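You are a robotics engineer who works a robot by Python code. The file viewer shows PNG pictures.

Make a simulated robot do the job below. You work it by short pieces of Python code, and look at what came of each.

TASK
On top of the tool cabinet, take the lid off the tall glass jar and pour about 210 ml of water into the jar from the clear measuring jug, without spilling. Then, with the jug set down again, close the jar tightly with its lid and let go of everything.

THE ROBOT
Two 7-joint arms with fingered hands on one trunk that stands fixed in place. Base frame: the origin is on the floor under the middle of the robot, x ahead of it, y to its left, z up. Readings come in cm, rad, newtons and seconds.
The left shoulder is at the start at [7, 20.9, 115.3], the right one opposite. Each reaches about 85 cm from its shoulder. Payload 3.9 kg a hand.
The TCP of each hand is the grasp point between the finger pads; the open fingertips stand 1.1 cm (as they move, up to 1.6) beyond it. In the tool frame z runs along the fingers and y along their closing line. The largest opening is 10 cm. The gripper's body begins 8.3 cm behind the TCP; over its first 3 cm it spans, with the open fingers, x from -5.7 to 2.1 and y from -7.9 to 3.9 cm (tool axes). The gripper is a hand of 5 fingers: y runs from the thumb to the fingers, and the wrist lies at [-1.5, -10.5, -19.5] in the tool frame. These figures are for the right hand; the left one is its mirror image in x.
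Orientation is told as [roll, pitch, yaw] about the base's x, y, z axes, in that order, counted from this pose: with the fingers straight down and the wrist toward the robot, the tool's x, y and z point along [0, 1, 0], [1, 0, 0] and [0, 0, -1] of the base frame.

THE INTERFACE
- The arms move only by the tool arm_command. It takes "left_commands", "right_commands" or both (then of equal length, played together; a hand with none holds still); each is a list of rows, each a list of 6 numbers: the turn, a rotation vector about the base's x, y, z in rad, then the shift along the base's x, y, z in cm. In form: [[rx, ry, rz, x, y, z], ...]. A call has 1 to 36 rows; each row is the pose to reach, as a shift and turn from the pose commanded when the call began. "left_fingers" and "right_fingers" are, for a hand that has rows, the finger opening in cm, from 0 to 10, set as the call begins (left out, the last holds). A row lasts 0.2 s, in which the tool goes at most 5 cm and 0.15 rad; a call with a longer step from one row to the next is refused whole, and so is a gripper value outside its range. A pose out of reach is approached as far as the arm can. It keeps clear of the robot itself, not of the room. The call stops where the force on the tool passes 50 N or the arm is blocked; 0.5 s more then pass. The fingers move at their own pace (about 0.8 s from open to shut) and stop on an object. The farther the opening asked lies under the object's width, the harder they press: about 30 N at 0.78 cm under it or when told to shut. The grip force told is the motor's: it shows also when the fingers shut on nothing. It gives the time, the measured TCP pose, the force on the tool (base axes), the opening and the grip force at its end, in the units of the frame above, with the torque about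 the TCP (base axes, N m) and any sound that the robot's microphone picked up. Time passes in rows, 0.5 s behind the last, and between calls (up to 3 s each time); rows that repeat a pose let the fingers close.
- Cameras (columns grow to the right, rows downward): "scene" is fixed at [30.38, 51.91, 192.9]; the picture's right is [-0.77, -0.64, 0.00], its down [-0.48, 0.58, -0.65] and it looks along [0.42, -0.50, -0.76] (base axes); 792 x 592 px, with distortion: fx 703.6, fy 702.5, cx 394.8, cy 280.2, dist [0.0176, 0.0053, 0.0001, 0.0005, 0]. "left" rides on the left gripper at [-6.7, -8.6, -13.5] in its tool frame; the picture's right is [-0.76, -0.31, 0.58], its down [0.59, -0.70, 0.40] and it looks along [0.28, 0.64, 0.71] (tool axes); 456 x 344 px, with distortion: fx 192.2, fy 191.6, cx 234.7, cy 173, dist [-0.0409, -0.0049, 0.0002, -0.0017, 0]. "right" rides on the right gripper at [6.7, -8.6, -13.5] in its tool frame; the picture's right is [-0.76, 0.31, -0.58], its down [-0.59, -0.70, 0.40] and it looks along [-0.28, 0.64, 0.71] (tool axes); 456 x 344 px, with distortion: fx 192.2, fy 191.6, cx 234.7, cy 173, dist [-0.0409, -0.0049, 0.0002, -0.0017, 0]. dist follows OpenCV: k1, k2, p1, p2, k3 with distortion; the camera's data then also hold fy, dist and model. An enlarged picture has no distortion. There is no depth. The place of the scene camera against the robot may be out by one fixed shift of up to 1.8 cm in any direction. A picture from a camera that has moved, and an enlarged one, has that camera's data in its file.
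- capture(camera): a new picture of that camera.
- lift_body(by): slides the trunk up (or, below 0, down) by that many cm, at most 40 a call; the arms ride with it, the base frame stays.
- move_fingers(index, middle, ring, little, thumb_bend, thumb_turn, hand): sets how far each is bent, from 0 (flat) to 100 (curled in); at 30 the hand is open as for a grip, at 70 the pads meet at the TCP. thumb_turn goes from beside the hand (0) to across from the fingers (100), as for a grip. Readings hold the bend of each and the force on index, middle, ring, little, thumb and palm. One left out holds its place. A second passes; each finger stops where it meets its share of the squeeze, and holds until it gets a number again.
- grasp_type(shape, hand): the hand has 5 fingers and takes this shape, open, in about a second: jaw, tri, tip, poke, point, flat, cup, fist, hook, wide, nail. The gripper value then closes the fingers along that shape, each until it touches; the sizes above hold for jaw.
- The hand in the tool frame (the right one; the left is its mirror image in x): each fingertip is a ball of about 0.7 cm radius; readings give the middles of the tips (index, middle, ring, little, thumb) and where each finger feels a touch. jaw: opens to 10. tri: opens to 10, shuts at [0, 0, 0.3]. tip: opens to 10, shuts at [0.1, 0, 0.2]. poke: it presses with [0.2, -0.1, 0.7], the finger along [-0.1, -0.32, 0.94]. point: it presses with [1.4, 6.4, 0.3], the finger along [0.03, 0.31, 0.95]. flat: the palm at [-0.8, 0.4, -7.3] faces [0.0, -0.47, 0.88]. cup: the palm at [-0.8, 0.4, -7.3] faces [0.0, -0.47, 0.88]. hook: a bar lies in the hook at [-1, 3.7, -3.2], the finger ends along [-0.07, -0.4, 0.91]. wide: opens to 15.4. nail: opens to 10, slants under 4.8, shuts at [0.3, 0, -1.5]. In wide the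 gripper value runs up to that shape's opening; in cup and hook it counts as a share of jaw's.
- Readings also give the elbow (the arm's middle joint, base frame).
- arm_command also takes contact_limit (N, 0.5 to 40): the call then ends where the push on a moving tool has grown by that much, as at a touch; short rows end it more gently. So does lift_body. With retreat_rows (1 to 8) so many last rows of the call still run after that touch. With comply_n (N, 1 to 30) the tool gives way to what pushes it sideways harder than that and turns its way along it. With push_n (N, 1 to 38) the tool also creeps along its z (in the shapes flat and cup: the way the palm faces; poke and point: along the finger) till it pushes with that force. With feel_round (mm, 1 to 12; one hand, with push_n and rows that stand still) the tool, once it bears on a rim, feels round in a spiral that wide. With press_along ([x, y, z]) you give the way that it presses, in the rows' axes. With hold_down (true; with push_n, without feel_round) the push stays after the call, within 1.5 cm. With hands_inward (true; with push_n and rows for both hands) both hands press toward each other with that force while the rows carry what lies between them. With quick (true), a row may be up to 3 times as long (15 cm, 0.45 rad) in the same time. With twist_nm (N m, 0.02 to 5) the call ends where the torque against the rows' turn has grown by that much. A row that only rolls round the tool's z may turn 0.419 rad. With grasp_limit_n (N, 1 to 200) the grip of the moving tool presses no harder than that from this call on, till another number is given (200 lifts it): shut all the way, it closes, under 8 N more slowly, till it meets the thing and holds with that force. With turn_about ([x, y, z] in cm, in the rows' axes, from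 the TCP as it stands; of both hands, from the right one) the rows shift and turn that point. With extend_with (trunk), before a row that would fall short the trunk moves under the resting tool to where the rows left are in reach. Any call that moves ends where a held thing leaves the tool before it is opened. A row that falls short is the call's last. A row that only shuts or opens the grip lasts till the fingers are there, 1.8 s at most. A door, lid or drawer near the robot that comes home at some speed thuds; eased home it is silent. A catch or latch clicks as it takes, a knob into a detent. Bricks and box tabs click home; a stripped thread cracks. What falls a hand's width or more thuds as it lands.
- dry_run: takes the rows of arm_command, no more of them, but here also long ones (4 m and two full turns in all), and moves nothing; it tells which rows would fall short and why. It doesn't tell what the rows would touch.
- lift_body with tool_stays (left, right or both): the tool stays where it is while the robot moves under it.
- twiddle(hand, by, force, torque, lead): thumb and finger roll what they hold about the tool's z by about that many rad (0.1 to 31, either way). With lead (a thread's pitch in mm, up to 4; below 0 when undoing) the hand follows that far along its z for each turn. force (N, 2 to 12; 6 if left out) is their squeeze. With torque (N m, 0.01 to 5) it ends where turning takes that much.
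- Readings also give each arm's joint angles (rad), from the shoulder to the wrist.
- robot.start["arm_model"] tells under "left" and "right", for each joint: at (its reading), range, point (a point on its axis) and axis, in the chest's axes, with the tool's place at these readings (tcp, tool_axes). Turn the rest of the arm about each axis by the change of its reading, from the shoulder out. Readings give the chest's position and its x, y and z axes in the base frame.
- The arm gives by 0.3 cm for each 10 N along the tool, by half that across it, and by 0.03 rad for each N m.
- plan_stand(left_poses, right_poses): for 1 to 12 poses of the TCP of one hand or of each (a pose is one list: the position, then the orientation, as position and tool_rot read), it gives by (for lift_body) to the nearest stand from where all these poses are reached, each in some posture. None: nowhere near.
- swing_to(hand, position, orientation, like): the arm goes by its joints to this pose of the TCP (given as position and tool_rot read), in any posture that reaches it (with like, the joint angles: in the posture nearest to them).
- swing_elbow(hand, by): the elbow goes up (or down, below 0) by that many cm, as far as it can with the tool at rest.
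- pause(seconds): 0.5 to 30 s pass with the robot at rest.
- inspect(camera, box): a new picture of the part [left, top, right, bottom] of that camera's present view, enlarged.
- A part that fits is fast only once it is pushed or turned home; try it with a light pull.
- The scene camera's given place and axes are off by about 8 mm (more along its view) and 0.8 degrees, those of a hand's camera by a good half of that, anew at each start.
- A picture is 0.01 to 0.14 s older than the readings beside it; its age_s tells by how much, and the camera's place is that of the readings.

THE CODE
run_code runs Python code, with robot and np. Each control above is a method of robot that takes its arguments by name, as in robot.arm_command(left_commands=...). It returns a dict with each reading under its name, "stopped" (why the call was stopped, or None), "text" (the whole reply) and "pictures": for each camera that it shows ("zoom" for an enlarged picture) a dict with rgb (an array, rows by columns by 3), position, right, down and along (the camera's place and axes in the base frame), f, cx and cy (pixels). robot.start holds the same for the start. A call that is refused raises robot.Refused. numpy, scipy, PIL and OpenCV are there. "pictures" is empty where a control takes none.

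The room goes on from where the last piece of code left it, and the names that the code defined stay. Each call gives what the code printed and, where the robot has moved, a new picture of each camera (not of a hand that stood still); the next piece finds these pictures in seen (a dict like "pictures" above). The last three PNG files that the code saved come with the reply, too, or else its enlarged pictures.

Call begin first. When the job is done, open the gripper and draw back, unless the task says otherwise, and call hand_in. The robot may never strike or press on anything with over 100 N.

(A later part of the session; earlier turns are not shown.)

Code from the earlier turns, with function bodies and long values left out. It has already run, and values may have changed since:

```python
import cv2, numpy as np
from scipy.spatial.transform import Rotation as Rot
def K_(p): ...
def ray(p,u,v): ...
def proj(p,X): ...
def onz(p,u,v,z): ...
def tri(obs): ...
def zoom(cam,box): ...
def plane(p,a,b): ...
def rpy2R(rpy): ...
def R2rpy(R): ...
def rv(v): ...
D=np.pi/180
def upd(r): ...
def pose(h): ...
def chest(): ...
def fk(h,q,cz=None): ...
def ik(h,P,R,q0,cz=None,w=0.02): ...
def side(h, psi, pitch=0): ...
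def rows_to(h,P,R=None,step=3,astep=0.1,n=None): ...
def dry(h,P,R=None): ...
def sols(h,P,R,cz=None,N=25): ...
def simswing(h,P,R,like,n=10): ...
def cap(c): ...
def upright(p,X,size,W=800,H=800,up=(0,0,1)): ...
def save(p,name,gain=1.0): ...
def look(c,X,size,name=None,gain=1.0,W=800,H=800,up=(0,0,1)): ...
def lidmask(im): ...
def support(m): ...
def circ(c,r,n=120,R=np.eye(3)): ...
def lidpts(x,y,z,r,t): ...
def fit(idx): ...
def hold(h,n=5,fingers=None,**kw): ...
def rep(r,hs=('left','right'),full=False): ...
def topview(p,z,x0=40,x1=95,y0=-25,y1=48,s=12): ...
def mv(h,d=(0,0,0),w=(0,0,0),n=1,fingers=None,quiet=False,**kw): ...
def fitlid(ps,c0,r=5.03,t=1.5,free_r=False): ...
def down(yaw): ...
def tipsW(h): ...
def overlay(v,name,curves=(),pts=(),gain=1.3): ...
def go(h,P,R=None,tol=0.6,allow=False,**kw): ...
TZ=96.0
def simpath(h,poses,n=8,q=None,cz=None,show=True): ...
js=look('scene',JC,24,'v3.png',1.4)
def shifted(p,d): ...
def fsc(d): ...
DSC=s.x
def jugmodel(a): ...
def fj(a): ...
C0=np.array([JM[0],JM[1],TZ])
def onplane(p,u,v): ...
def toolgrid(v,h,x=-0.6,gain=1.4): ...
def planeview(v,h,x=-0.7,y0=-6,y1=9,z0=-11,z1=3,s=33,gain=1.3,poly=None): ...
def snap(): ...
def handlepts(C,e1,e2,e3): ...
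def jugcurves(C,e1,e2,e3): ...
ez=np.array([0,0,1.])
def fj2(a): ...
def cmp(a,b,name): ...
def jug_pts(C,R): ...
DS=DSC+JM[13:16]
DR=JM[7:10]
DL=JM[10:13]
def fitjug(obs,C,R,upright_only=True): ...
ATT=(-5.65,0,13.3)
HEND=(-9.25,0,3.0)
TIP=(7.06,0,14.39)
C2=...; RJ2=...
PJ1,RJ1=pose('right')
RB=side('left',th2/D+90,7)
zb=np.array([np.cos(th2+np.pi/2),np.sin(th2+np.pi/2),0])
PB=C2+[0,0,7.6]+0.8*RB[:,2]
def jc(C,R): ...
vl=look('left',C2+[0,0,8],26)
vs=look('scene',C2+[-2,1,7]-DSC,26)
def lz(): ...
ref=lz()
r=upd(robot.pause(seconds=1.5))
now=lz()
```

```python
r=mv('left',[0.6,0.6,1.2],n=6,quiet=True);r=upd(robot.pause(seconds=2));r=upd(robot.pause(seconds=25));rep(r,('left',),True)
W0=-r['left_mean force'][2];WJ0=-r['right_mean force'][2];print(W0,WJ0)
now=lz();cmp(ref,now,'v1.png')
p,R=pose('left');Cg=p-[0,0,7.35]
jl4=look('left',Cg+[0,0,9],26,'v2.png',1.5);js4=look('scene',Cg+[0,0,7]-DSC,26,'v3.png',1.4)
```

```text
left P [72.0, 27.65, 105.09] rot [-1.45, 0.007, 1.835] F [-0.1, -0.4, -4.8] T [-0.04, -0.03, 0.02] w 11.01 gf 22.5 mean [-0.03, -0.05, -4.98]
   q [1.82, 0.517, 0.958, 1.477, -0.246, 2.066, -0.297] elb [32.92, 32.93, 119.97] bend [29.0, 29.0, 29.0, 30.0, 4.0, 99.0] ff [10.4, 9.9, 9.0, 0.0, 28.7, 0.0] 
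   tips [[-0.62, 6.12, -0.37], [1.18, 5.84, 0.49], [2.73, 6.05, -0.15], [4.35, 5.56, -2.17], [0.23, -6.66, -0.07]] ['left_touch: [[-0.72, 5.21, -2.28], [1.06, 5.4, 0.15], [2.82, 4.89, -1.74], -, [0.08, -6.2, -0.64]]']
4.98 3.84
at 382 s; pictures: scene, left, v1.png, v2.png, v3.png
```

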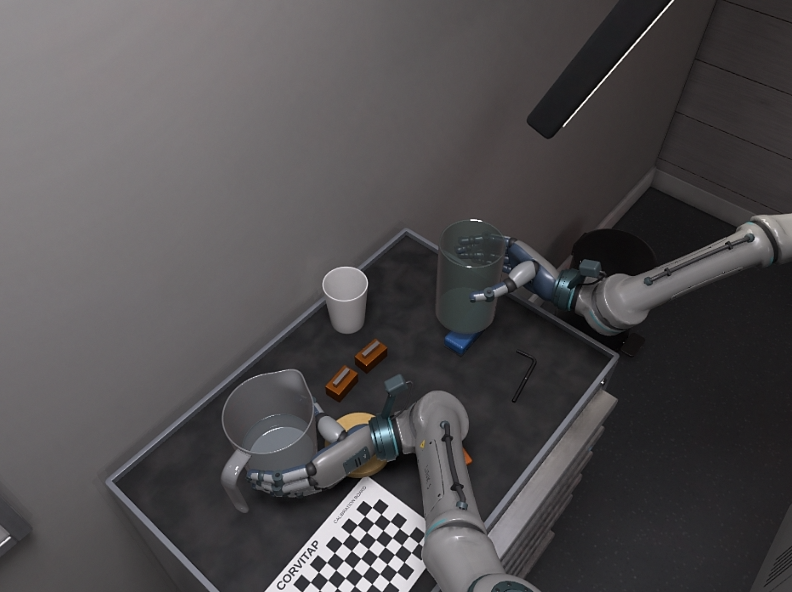

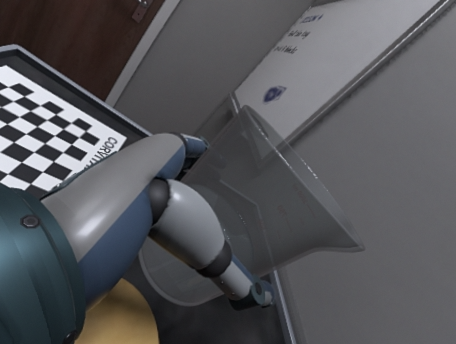

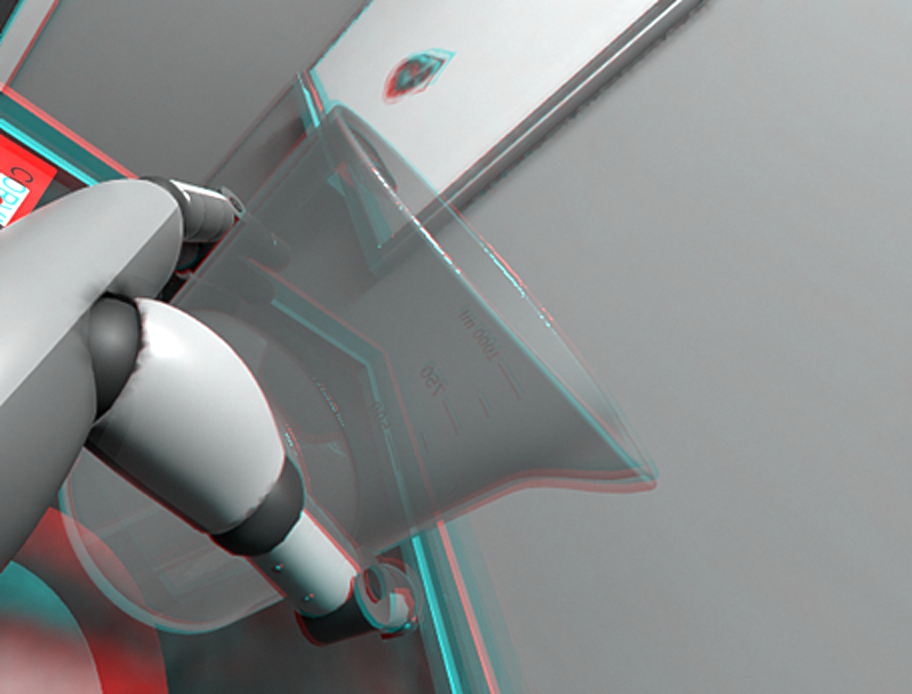

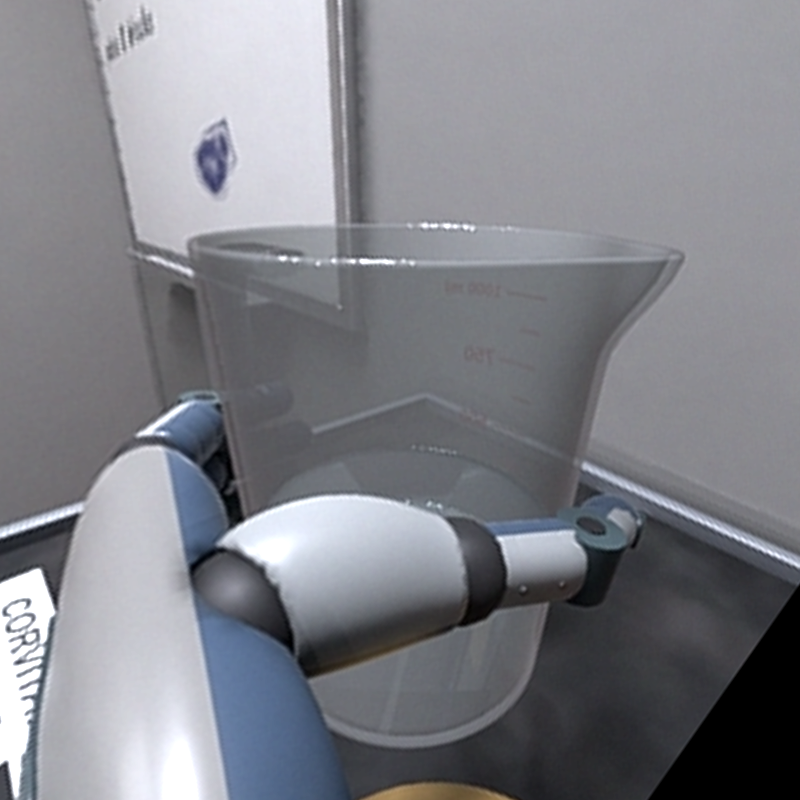

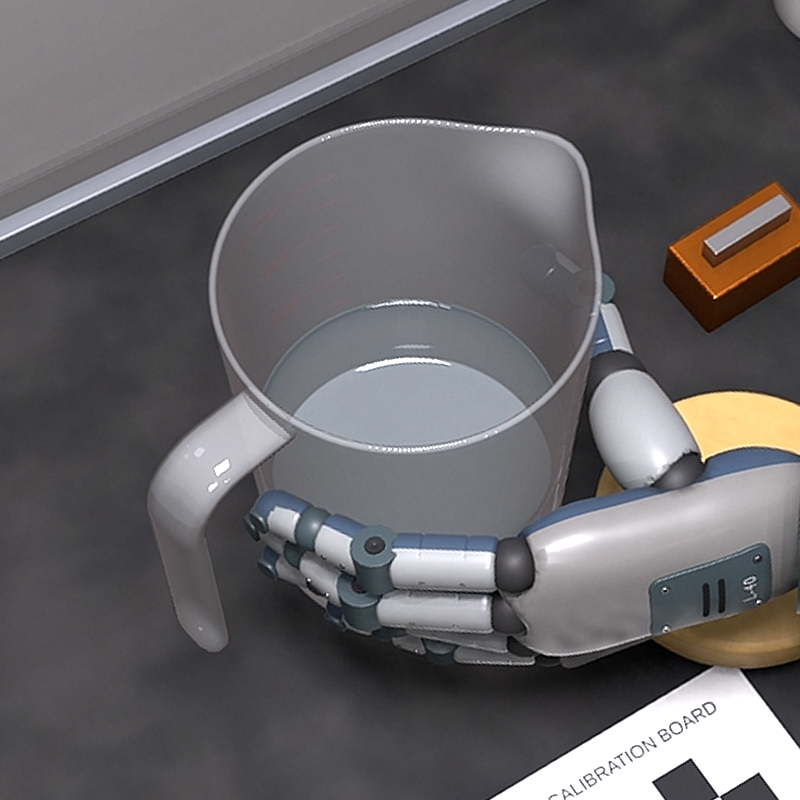

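```python
C3,RJ3=fitjug([(shifted(js4,DS),[(213,290),(600,290),(410,450),(270,400),(540,402),(410,121),(270,175)],[],[(ATT,(268,417)),(HEND,(205,640)),(TIP,(572,147))]),
  (shifted(jl4,DL),[(189,244),(400,262),(440,226),(300,229),(550,262)],[(410,746),(330,728),(500,715)],[(TIP,(682,256))])],Cg,RJ2,upright_only=False)
p,R=pose('left');CT=R.T@(C3-p);RT=R.T@RJ3;print(C3,Rot.from_matrix(RJ3).as_euler('xyz')/D,CT)
def jugpose():
    p,R=pose('left');return p+R@CT,R@RT
overlay(shifted(jl4,DL),'v1.png',jc(C3,RJ3),[],1.5);overlay(shifted(js4,DS),'v2.png',jc(C3,RJ3),[],1.4)
# volume model
g=np.mgrid[-6:7.2:0.1,-6:6:0.1,0.25:14.39:0.1].reshape(3,-1).T
ang=np.arctan2(g[:,1],g[:,0]);rin=5.06+0.84*g[:,2]/14.39-0.18+1.16*np.exp(-(ang/0.33)**2)*np.clip((g[:,2]-11.3)/3.1,0,1)**1.3
GJ=g[np.hypot(g[:,0],g[:,1])<rin]
def vol(phi):
    up=np.array([-np.sin(phi*D),0,np.cos(phi*D)]);return (GJ@up<np.array([6.95,0,14.39])@up).sum()*1e-3
print([(a,round(vol(a))) for a in range(42,76,2)])
hs=[onz(shifted(js,DS),408,250,z) for z in (99.5,100,100.5,101)];print([(np.linalg.norm(h[:2]-C0[:2]),h[2]-TZ,(GJ[:,2]<h[2]-TZ).sum()*1e-3) for h in hs])
```

```text
rms 0.10230820027991262 0.22343126185585568
[71.69 27.3  97.7 ] [ -1.03   0.05 -76.74] [ 7.39 -0.21  0.5 ]
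[(42, 668), (44, 629), (46, 587), (48, 543), (50, 496), (52, 447), (54, 398), (56, 351), (58, 304), (60, 262), (62, 221), (64, 184), (66, 149), (68, 117), (70, 88), (72, 62), (74, 41)]
[(np.float64(6.042642022077773), np.float64(3.500000000000014), np.float64(257.98900000000003)), (np.float64(5.728021169191267), np.float64(4.000000000000014), np.float64(298.774)), (np.float64(5.413456149559991), np.float64(4.5), np.float64(340.111)), (np.float64(5.098957296594772), np.float64(5.0), np.float64(381.91200000000003))]
at 382 s; pictures: v1.png, v2.png
```

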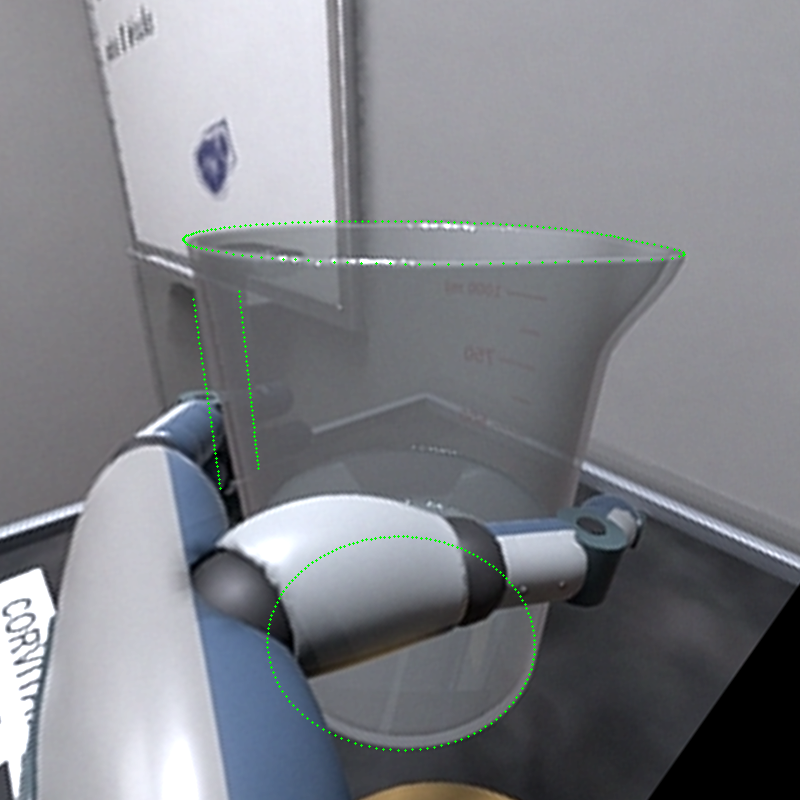

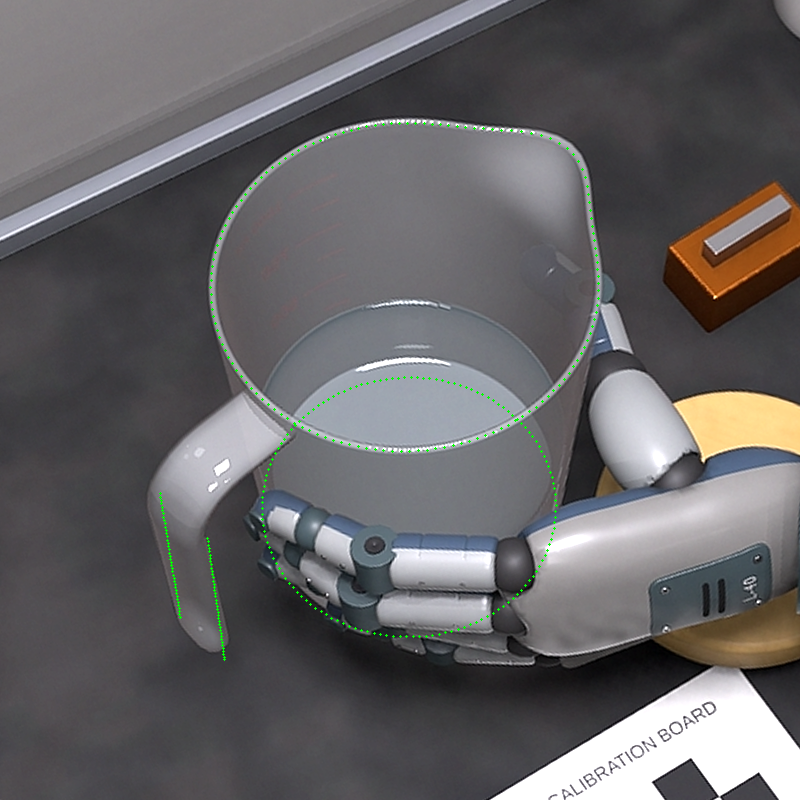

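```python
HD=-120*D;E1=np.array([np.cos(HD),np.sin(HD),0]);E2=np.array([-np.sin(HD),np.cos(HD),0])
def Rjug(phi,hd=HD): return rv([0,0,hd])@rv([0,phi*D,0])
def tool_for(lip,Rj):
    R=Rj@RT.T;C=np.array(lip)-Rj@np.array(TIP);return C-R@CT,R
JOFF=np.array([64.22,3.68,112.36])-PJ1   # jar rim centre relative to right TCP
PRP=np.array([64.6,1.5,107.4]);RIM=PRP+JOFF;print(RIM)
def handpts(h,p,R):
    s=-1 if h=='left' else 1
    L=dict(cam=([6.7*s,-8.6,-14.5],2.5),wrist=([-1.5*s,-10.5,-19.5],6),flange=([-1.5*s,-6,-13.5],4.5),thumb=([0,-6.2,-0.5],1.2),tmcp=([0,-4.5,-5.5],1.6),palm=([-1.5*s,-1,-10],4),knuck=([-1*s,4,-6],3))
    return {k:(p+R@np.array(v),rr) for k,(v,rr) in L.items()}
def clear(pl,Rl,pr,Rr):
    A=handpts('left',pl,Rl);B=handpts('right',pr,Rr)
    return min((round(float(np.linalg.norm(a-b)-ra-rb),1),ka,kb) for ka,(a,ra) in A.items() for kb,(b,rb) in B.items())
plan=[(RIM-10*E1+[0,0,5],0),(RIM-7*E1+[0,0,4.5],25),(RIM-4*E1+[0,0,3.5],40),(RIM-1.8*E1+[0,0,2.6],46),(RIM-1.3*E1+[0,0,2.0],55),(RIM-1.3*E1+[0,0,2.0],70)]
poses=[tool_for(l,Rjug(a)) for l,a in plan]
for (l,a),(P,R) in zip(plan,poses):
    hp=handpts('left',P,R);C=P+R@CT;print(a,'tcp',P,'wrist',hp['wrist'][0],'cam',hp['cam'][0],'jug low',jug_pts(C,R@RT)[1][360],clear(P,R,PRP,RJ1))
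p,R=pose('left')
q=simpath('left',[(p+[0,0,6],R)]+poses,n=2)
```

```text
[ 64.49   1.17 113.35]
0 tcp [ 73.38  16.06 111.36] wrist [ 51.19  16.02 111.95] cam [ 57.24  15.01 119.58] jug low [ 70.49  11.56 104.06] (6.9, 'flange', 'thumb')
25 tcp [ 73.01  15.43 114.61] wrist [ 51.22  16.07 110.45] cam [ 55.56  12.1  118.27] jug low [ 71.92  14.03 105.74] (6.8, 'wrist', 'thumb')
40 tcp [ 71.77  13.27 116.21] wrist [ 50.69  15.15 109.51] cam [ 54.04   9.46 116.74] jug low [ 71.85  13.92 107.19] (5.9, 'flange', 'thumb')
46 tcp [ 70.67  11.38 116.37] wrist [ 49.97  13.91 108.78] cam [ 52.95   7.58 115.63] jug low [ 71.22  12.83 107.46] (4.6, 'flange', 'thumb')
55 tcp [ 70.33  10.78 117.35] wrist [ 50.27  14.42 108.58] cam [ 52.74   7.21 114.72] jug low [ 71.57  13.43 108.79] (4.8, 'flange', 'thumb')
70 tcp [ 69.9   10.04 119.85] wrist [ 51.09  15.85 109.6 ] cam [ 52.85   7.41 114.23] jug low [ 72.2   14.52 112.34] (6.1, 'flange', 'thumb')
[ 1.88  0.53  0.97  1.5  -0.23  2.07 -0.35] e0.00 elb [ 32.54  33.52 121.43] wr [ 55.92  12.46 109.04]
[ 1.93  0.54  0.98  1.52 -0.2   2.08 -0.4 ] e0.00 elb [ 32.02  33.81 122.8 ] wr [ 55.89  12.4  112.03]
[ 1.91  0.69  1.06  1.71 -0.24  1.71 -0.28] e0.00 elb [ 30.12  37.42 121.77] wr [ 52.08  13.62 112.02]
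[ 1.87  0.8   1.12  1.77 -0.23  1.24 -0.14] e0.00 elb [ 28.63  39.76 120.37] wr [ 51.18  16.01 111.96]
[ 1.9   0.78  1.06  1.77 -0.41  1.31 -0.21] e0.00 elb [ 28.84  39.34 120.95] wr [ 51.07  15.8  111.17]
[ 1.92  0.76  1.01  1.76 -0.57  1.36 -0.29] e0.00 elb [ 28.97  39.02 121.47] wr [ 51.21  16.05 110.45]
[ 1.94  0.74  0.97  1.77 -0.67  1.41 -0.36] e0.00 elb [ 29.22  38.57 121.85] wr [ 50.9   15.52 109.94]
[ 1.95  0.72  0.94  1.77 -0.77  1.46 -0.42] e0.00 elb [ 29.42  38.15 122.24] wr [ 50.68  15.14 109.51]
[ 1.96  0.7   0.93  1.78 -0.81  1.5  -0.46] e0.00 elb [ 29.66  37.78 122.39] wr [ 50.31  14.5  109.14]
[ 1.96  0.68  0.92  1.79 -0.85  1.53 -0.51] e0.00 elb [ 29.9   37.39 122.54] wr [ 49.96  13.89 108.78]
[ 1.97  0.68  0.9   1.79 -0.9   1.54 -0.54] e0.00 elb [ 29.9   37.29 122.76] wr [ 50.1   14.13 108.65]
[ 1.98  0.67  0.88  1.78 -0.95  1.54 -0.57] e0.00 elb [ 29.87  37.21 122.99] wr [ 50.26  14.41 108.57]
[ 2.01  0.67  0.85  1.77 -1.02  1.53 -0.62] e0.00 elb [ 29.65  37.24 123.55] wr [ 50.65  15.08 109.  ]
[ 2.04  0.67  0.83  1.76 -1.09  1.5  -0.66] e0.00 elb [ 29.38  37.3  124.14] wr [ 51.08  15.84 109.59]
at 382 s; pictures: none, as the robot has not moved
```

```python
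p,R=pose('left')
r=go('left',p+[0,0,6],R,step=0.6)
r=go('left',*poses[0],step=0.6,astep=0.03)
r=go('right',[PRP[0],PRP[1],111.4],RJ1,step=1.0,contact_limit=4)
r=go('right',PRP,RJ1,step=0.6,contact_limit=3)
r=upd(robot.pause(seconds=2));r=upd(robot.pause(seconds=20));rep(r,full=True)
now=lz();cmp(ref,now,'v1.png')
```

```text
left P [72.03, 27.65, 111.16] rot [-1.45, 0.007, 1.835] F [-0.2, 0.3, -5.6] T [0.0, 0.0, -0.02] w 11.02 gf 21.8 mean None
left P [73.38, 16.05, 111.24] rot [-1.469, 0.009, 1.078] F [0.4, 0.8, -4.7] T [-0.02, -0.01, 0.01] w 11.02 gf 22.0 mean None
right P [64.62, 1.57, 111.41] rot [1.467, -0.008, -0.724] F [1.0, -0.1, -4.0] T [0.03, 0.0, 0.0] w 10.26 gf 30.1 mean None
right P [64.62, 1.4, 107.48] rot [1.473, -0.002, -0.722] F [-1.3, 0.2, -3.9] T [0.01, 0.04, 0.02] w 10.36 gf 30.3 mean None
left P [73.39, 15.94, 111.32] rot [-1.469, 0.009, 1.078] F [0.1, -0.1, -4.6] T [0.01, -0.02, 0.0] w 10.98 gf 22.0 mean [0.02, 0.01, -4.98]
   q [1.845, 0.806, 1.148, 1.765, -0.239, 1.237, -0.157] elb [28.36, 39.67, 119.72] bend [29.0, 30.0, 29.0, 30.0, 4.0, 98.0] ff [10.1, 9.5, 10.1, 0.0, 28.0, 0.1] 
   tips [[-0.51, 6.15, -0.37], [1.18, 5.84, 0.49], [2.84, 5.95, -0.1], [4.35, 5.56, -2.17], [0.01, -6.63, -0.05]] ['left_touch: [[-0.64, 5.19, -2.18], [1.06, 5.29, 0.15], [2.85, 4.84, -1.77], -, [-0.13, -6.11, -0.46]]']
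right P [64.6, 1.4, 107.49] rot [1.473, -0.002, -0.722] F [0.3, -0.5, -4.0] T [0.03, 0.04, 0.03] w 10.28 gf 30.0 mean [-0.01, -0.02, -3.89]
   q [1.897, 0.581, 1.016, 1.951, -0.379, 1.274, 0.044] elb [31.66, -34.42, 121.71] bend [33.0, 32.0, 31.0, 31.0, 30.0, 99.0] ff [8.7, 14.4, 3.0, 0.0, 25.5, 0.0] 
   tips [[0.49, 5.6, -0.22], [-1.17, 5.42, 0.4], [-2.83, 5.62, 0.01], [-4.34, 5.39, -2.27], [-0.16, -5.3, 0.41]] ['right_touch: [[0.55, 4.99, -0.98], [-1.23, 5.01, 0.11], [-2.86, 5.01, -0.9], -, [-0.25, -4.81, 0.41]]']
at 420 s; pictures: scene, right, left, v1.png
```

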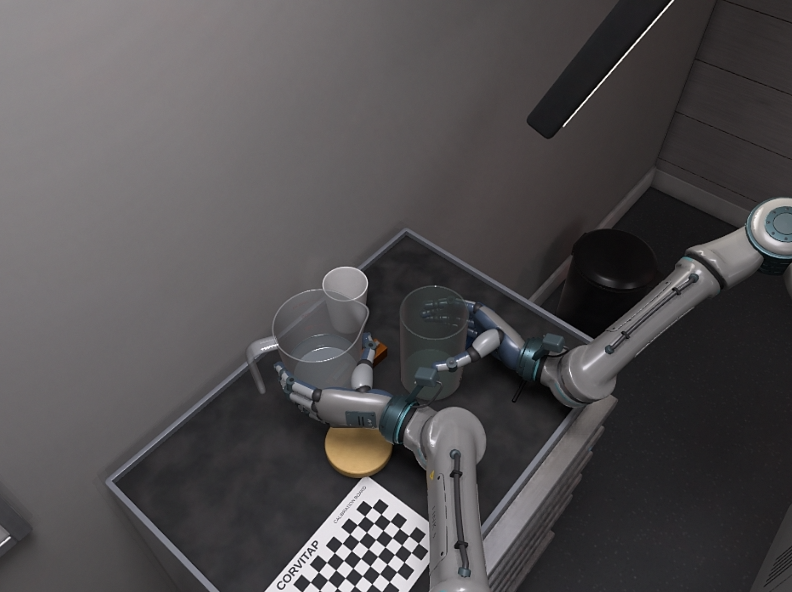

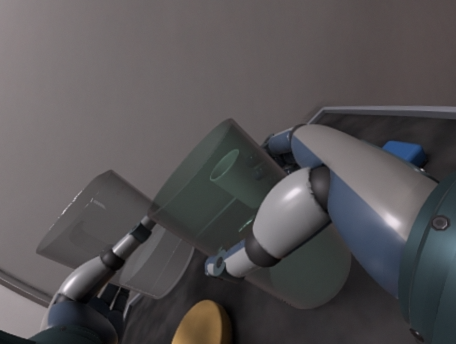

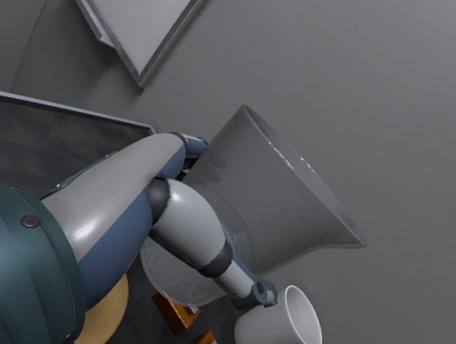

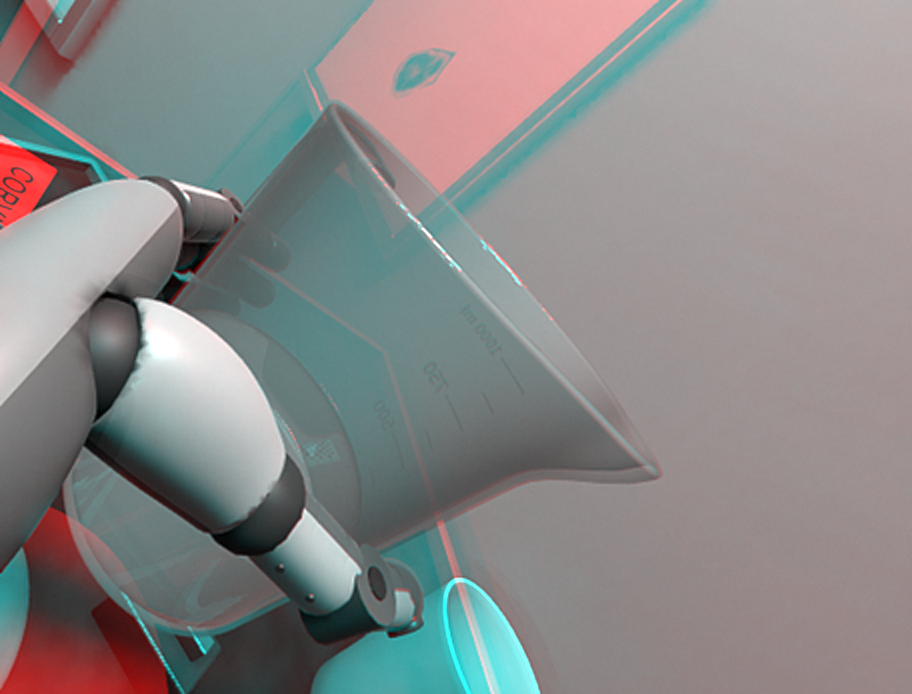

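```python
def tilt():
    C,R=jugpose();lip=C+R@np.array(TIP);phi=np.arccos(R[2,2])/D;return lip,phi,R
def pourmove(lip1,phi1,n,**kw):
    p0,R0_=pose('left');lip0,phi0,Rj0=tilt();w=Rot.from_matrix(Rjug(phi1)@Rj0.T).as_rotvec();rows=[]
    for i in range(1,n+1):
        s=i/n;s=0.5*s+0.5*(3*s*s-2*s**3);P,R=tool_for(lip0+(np.array(lip1)-lip0)*s,rv(w*s)@Rj0);rows.append([float(x) for x in np.r_[w*s,P-p0]])
    r=upd(robot.arm_command(left_commands=rows,**kw));rep(r,('left',));lip,phi,R=tilt();print('lip-rim',(lip-rimc())@np.stack([E1,E2,ez],1),'tilt',round(phi,2));return r
def rimc(): return pose('right')[0]+JOFF
def views3():
    C,R=jugpose();cv=jc(C,R)[:2]+[circ(rimc(),4.9),circ(rimc(),4.6)];X=rimc()-3*E1+[0,0,2]
    a=look('right',X,20);overlay(a,'v1.png',cv,[],1.5)
    b_=look('scene',X-DSC,24);overlay(shifted(b_,DS),'v2.png',cv,[],1.4)
    c=look('left',X,22);overlay(shifted(c,DL),'v3.png',cv,[],1.5)
    return a,b_,c
r=pourmove(*plan[1],25);r=pourmove(*plan[2],20,contact_limit=3)
r=upd(robot.pause(seconds=2));r=upd(robot.pause(seconds=10));rep(r,full=True)
vv=views3()
```

```text
left P [72.97, 15.49, 114.59] rot [-1.483, -0.429, 1.081] F [-0.7, 0.0, -5.0] T [-0.03, 0.0, -0.03] w 10.98 gf 21.9 mean None
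lip-rim [-7.12 -0.14  4.37] tilt 25.08
left P [71.68, 13.32, 116.21] rot [-1.495, -0.691, 1.092] F [0.5, -0.2, -4.6] T [-0.08, 0.01, -0.01] w 10.97 gf 22.1 mean None
lip-rim [-4.08 -0.13  3.39] tilt 40.1
left P [71.68, 13.33, 116.21] rot [-1.498, -0.689, 1.092] F [-0.2, 0.9, -5.6] T [-0.1, 0.03, -0.01] w 10.96 gf 22.2 mean [-0.1, -0.03, -5.02]
   q [1.916, 0.735, 0.981, 1.768, -0.787, 1.447, -0.438] elb [29.29, 38.31, 121.44] bend [29.0, 30.0, 28.0, 30.0, 4.0, 98.0] ff [8.5, 9.4, 10.9, 0.0, 30.0, 0.0] 
   tips [[-0.57, 6.01, -0.38], [1.08, 5.67, 0.4], [2.78, 5.94, -0.06], [4.35, 5.56, -2.17], [0.0, -6.84, -0.06]] ['left_touch: [[-0.81, 5.19, -2.12], [1.12, 5.38, 0.22], [2.67, 4.8, -1.71], -, [0.02, -6.32, -0.53]]']
right P [64.6, 1.4, 107.49] rot [1.473, -0.002, -0.722] F [0.4, 0.1, -3.9] T [0.0, 0.02, 0.03] w 10.25 gf 30.6 mean [0.01, 0.04, -3.78]
   q [1.892, 0.579, 1.012, 1.95, -0.386, 1.276, 0.047] elb [31.59, -34.35, 121.86] bend [32.0, 32.0, 30.0, 31.0, 30.0, 99.0] ff [8.1, 14.7, 3.5, 0.1, 25.2, 0.1] 
   tips [[0.49, 5.6, -0.22], [-1.17, 5.42, 0.4], [-2.83, 5.69, 0.01], [-4.34, 5.39, -2.27], [-0.2, -5.31, 0.34]] ['right_touch: [[0.58, 5.0, -1.06], [-1.18, 5.04, 0.08], [-2.91, 5.01, -0.64], -, [-0.26, -4.84, 0.42]]']
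at 442 s; pictures: scene, left, v1.png, v2.png, v3.png
```

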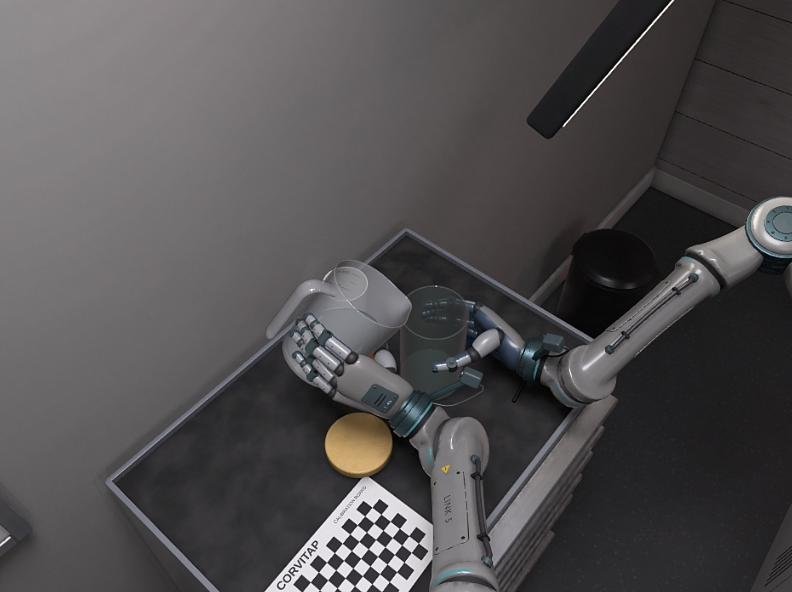

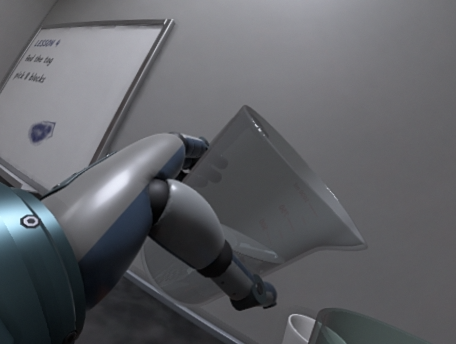

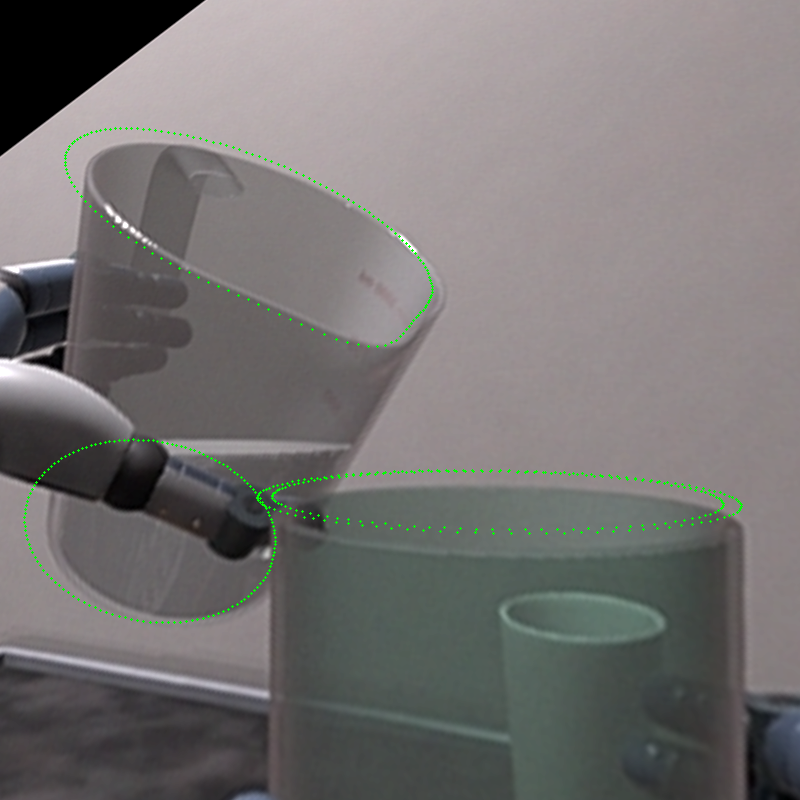

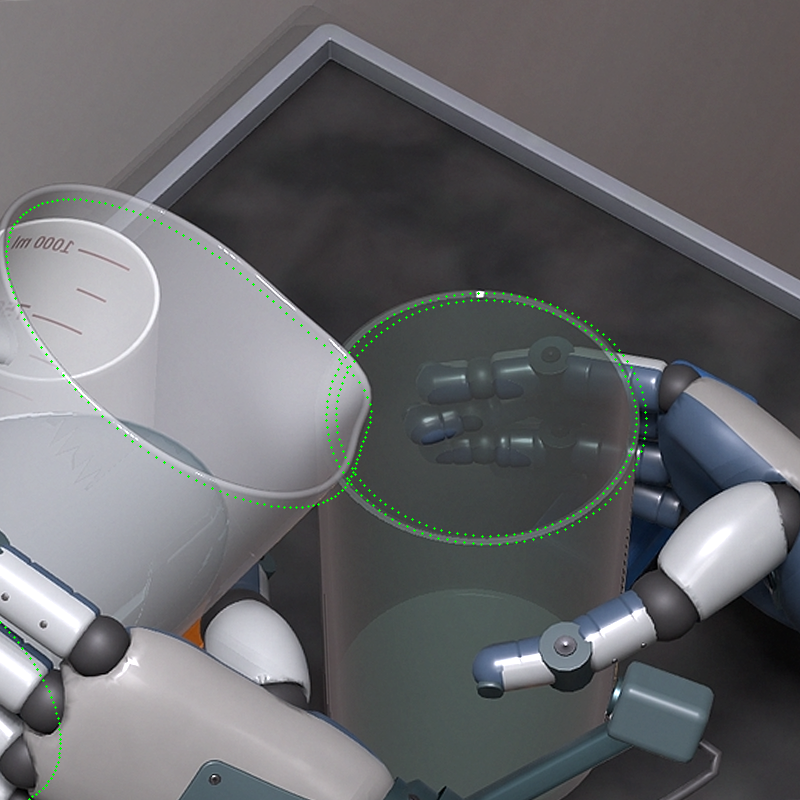

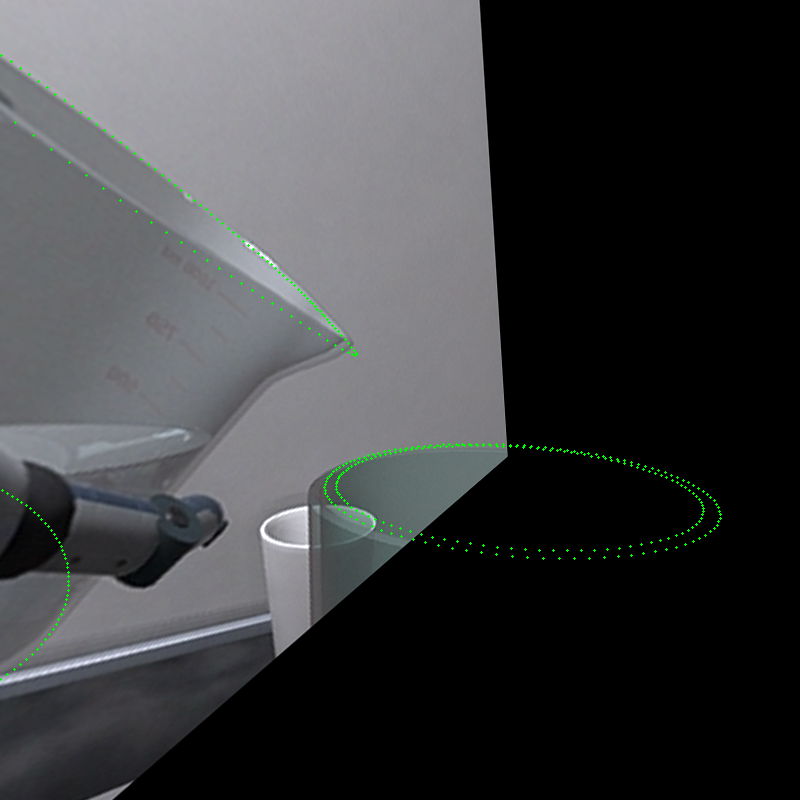

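```python
C,R=jugpose()
Cn,Rn=fitjug([(shifted(vv[1],DS),[(60,186),(150,205),(250,265),(330,330),(290,498),(200,475),(100,405),(30,300)],[],[(TIP,(368,415))]),
  (shifted(vv[0],DR),[(140,144),(88,185),(250,165),(350,205),(443,295),(140,240),(250,298)],[(150,618),(52,545)],[(TIP,(385,348))]),
  (shifted(vv[2],DL),[(100,130),(200,205),(100,185),(200,255)],[],[(TIP,(350,345))])],C,R,upright_only=False)
print(Cn-C,Rot.from_matrix(Rn@R.T).as_rotvec()/D,'lip shift',(Cn+Rn@np.array(TIP))-(C+R@np.array(TIP)))
p,Rt=pose('left');CT=Rt.T@(Cn-p);RT=Rt.T@Rn;JOFF=JOFF+[0.18,0.24,0]
RIM=rimc()
r=pourmove(RIM-2.0*E1+[0,0,2.7],48,25,contact_limit=2.5)
r=upd(robot.pause(seconds=2));r=upd(robot.pause(seconds=10));rep(r)
vv=views3()
```

```text
rms 0.24663099298665273 0.6908128062917135
[ 0.5  -0.57 -0.23] [ 0.31  2.35 -4.26] lip shift [-0.15 -0.04  0.02]
left P [70.67, 12.15, 117.05] rot [-1.577, -0.838, 1.216] F [-0.6, 0.1, -4.8] T [-0.07, 0.01, -0.03] w 10.91 gf 21.5 mean None
lip-rim [-2.18  0.14  2.68] tilt 47.92
left P [70.69, 12.14, 117.02] rot [-1.575, -0.839, 1.215] F [-0.8, -0.4, -5.4] T [-0.02, 0.01, 0.01] w 10.95 gf 22.2 mean [0.13, 0.0, -5.0]
right P [64.6, 1.4, 107.5] rot [1.473, -0.002, -0.722] F [-0.1, -0.1, -3.9] T [0.02, -0.02, 0.01] w 10.27 gf 30.4 mean [0.04, 0.15, -3.84]
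at 460 s; pictures: scene, left, v1.png, v2.png, v3.png
```

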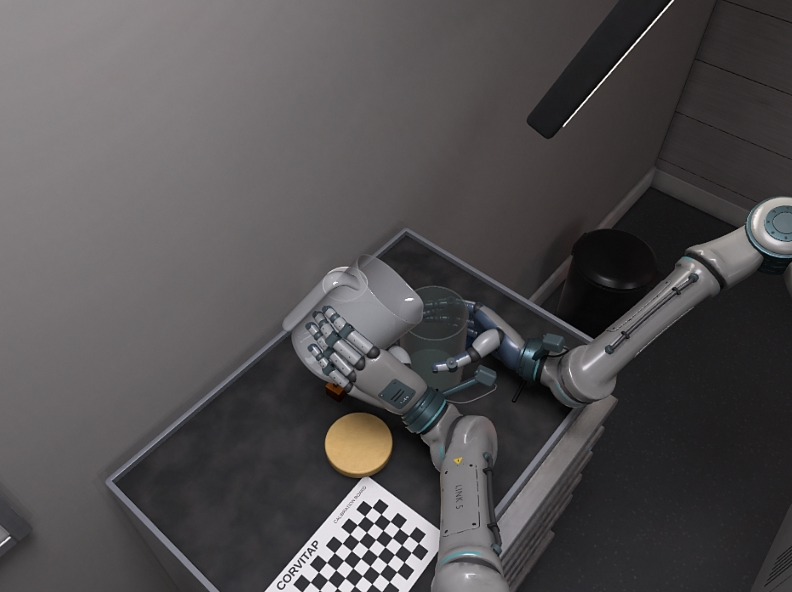

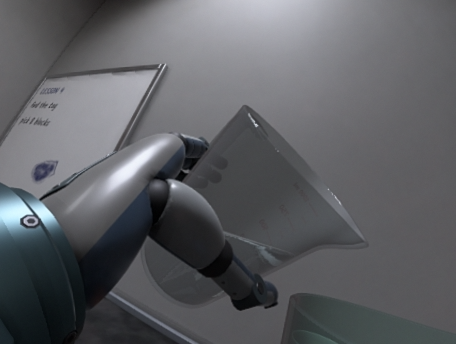

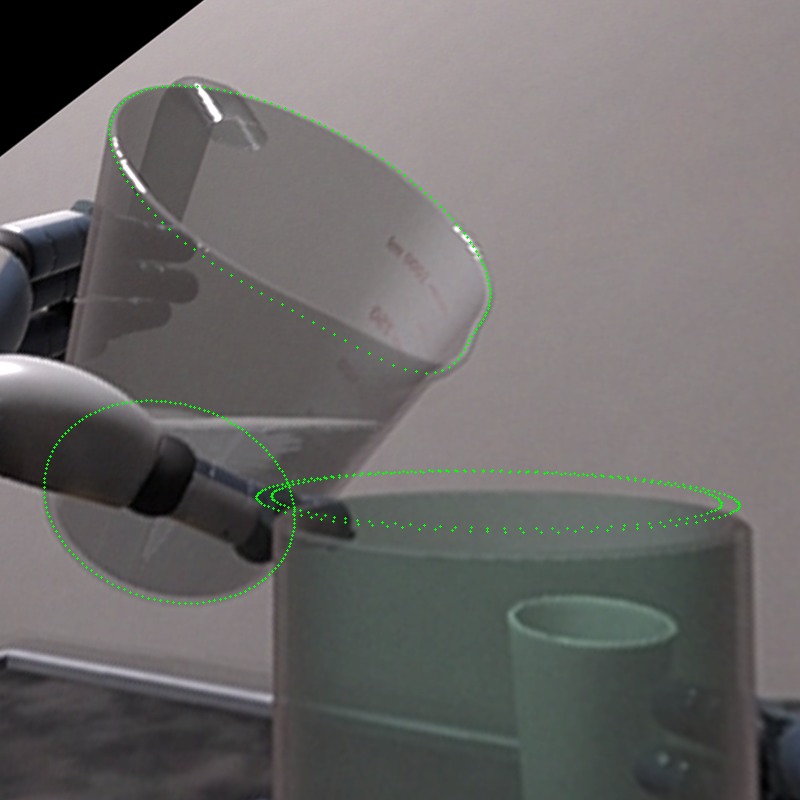

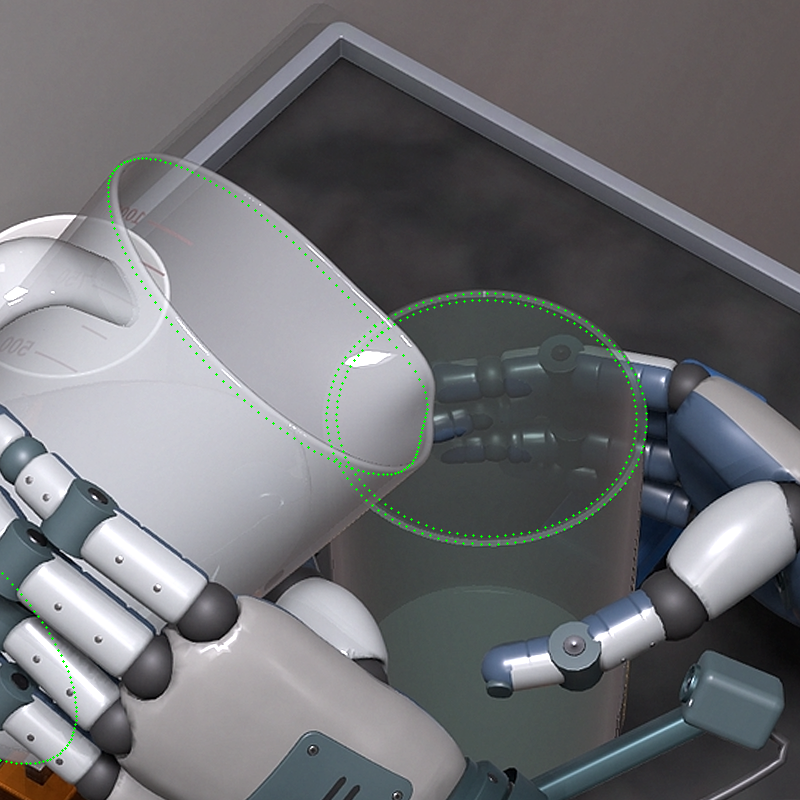

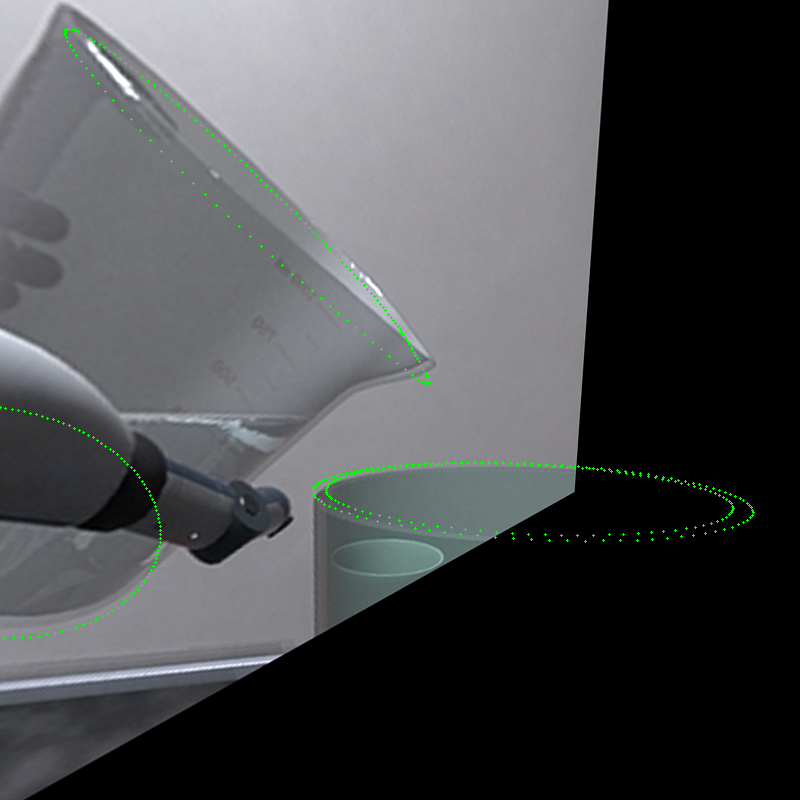

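```python
WL0,WR0=4.99,3.84
def weigh(t):
    r=upd(robot.pause(seconds=t));a=(WL0+r['left_mean force'][2])/0.00981;b_=(-r['right_mean force'][2]-WR0)/0.00981
    print('t=%.0f jug lost %.0f ml, jar gained %.0f ml'%(r['time_s'],a,b_),r['left_mean force'],r['right_mean force']);return a,b_
r=pourmove(RIM-1.7*E1+[0,0,2.6],52.5,10,contact_limit=2.5)
assert not r['stopped']
X=rimc()-2*E1+[0,0,0]
a0=look('left',X+[0,0,2],14,W=500,H=500)
r=pourmove(RIM-1.2*E1+[0,0,2.4],58,10)
a1=look('left',X+[0,0,2],14,W=500,H=500);a2=look('right',X+[0,0,-3],20,W=500,H=500)
weigh(3);a3=look('right',X+[0,0,-3],20,W=500,H=500);weigh(8)
save(np.vstack([np.hstack([a0['rgb'],a1['rgb']]),np.hstack([a2['rgb'],a3['rgb']])]),'v1.png',1.5)
b_=look('scene',X-DSC-[0,0,5],28,'v2.png',1.4)
```

```text
left P [70.06, 11.58, 117.77] rot [-1.603, -0.915, 1.244] F [0.2, 0.4, -5.5] T [-0.06, 0.02, 0.01] w 10.95 gf 22.2 mean None
lip-rim [-1.48 -0.01  2.6 ] tilt 52.43
left P [69.88, 11.15, 118.34] rot [-1.636, -1.009, 1.265] F [-0.3, -0.1, -5.1] T [-0.07, -0.03, 0.0] w 10.95 gf 22.7 mean None
lip-rim [-1.22 -0.03  2.22] tilt 57.92
t=470 jug lost -10 ml, jar gained 0 ml [-0.05, -0.05, -5.09] [0.11, 0.12, -3.84]
t=479 jug lost -2 ml, jar gained 2 ml [-0.08, -0.04, -5.01] [0.04, -0.06, -3.86]
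at 479 s; pictures: scene, left, v1.png, v2.png
```

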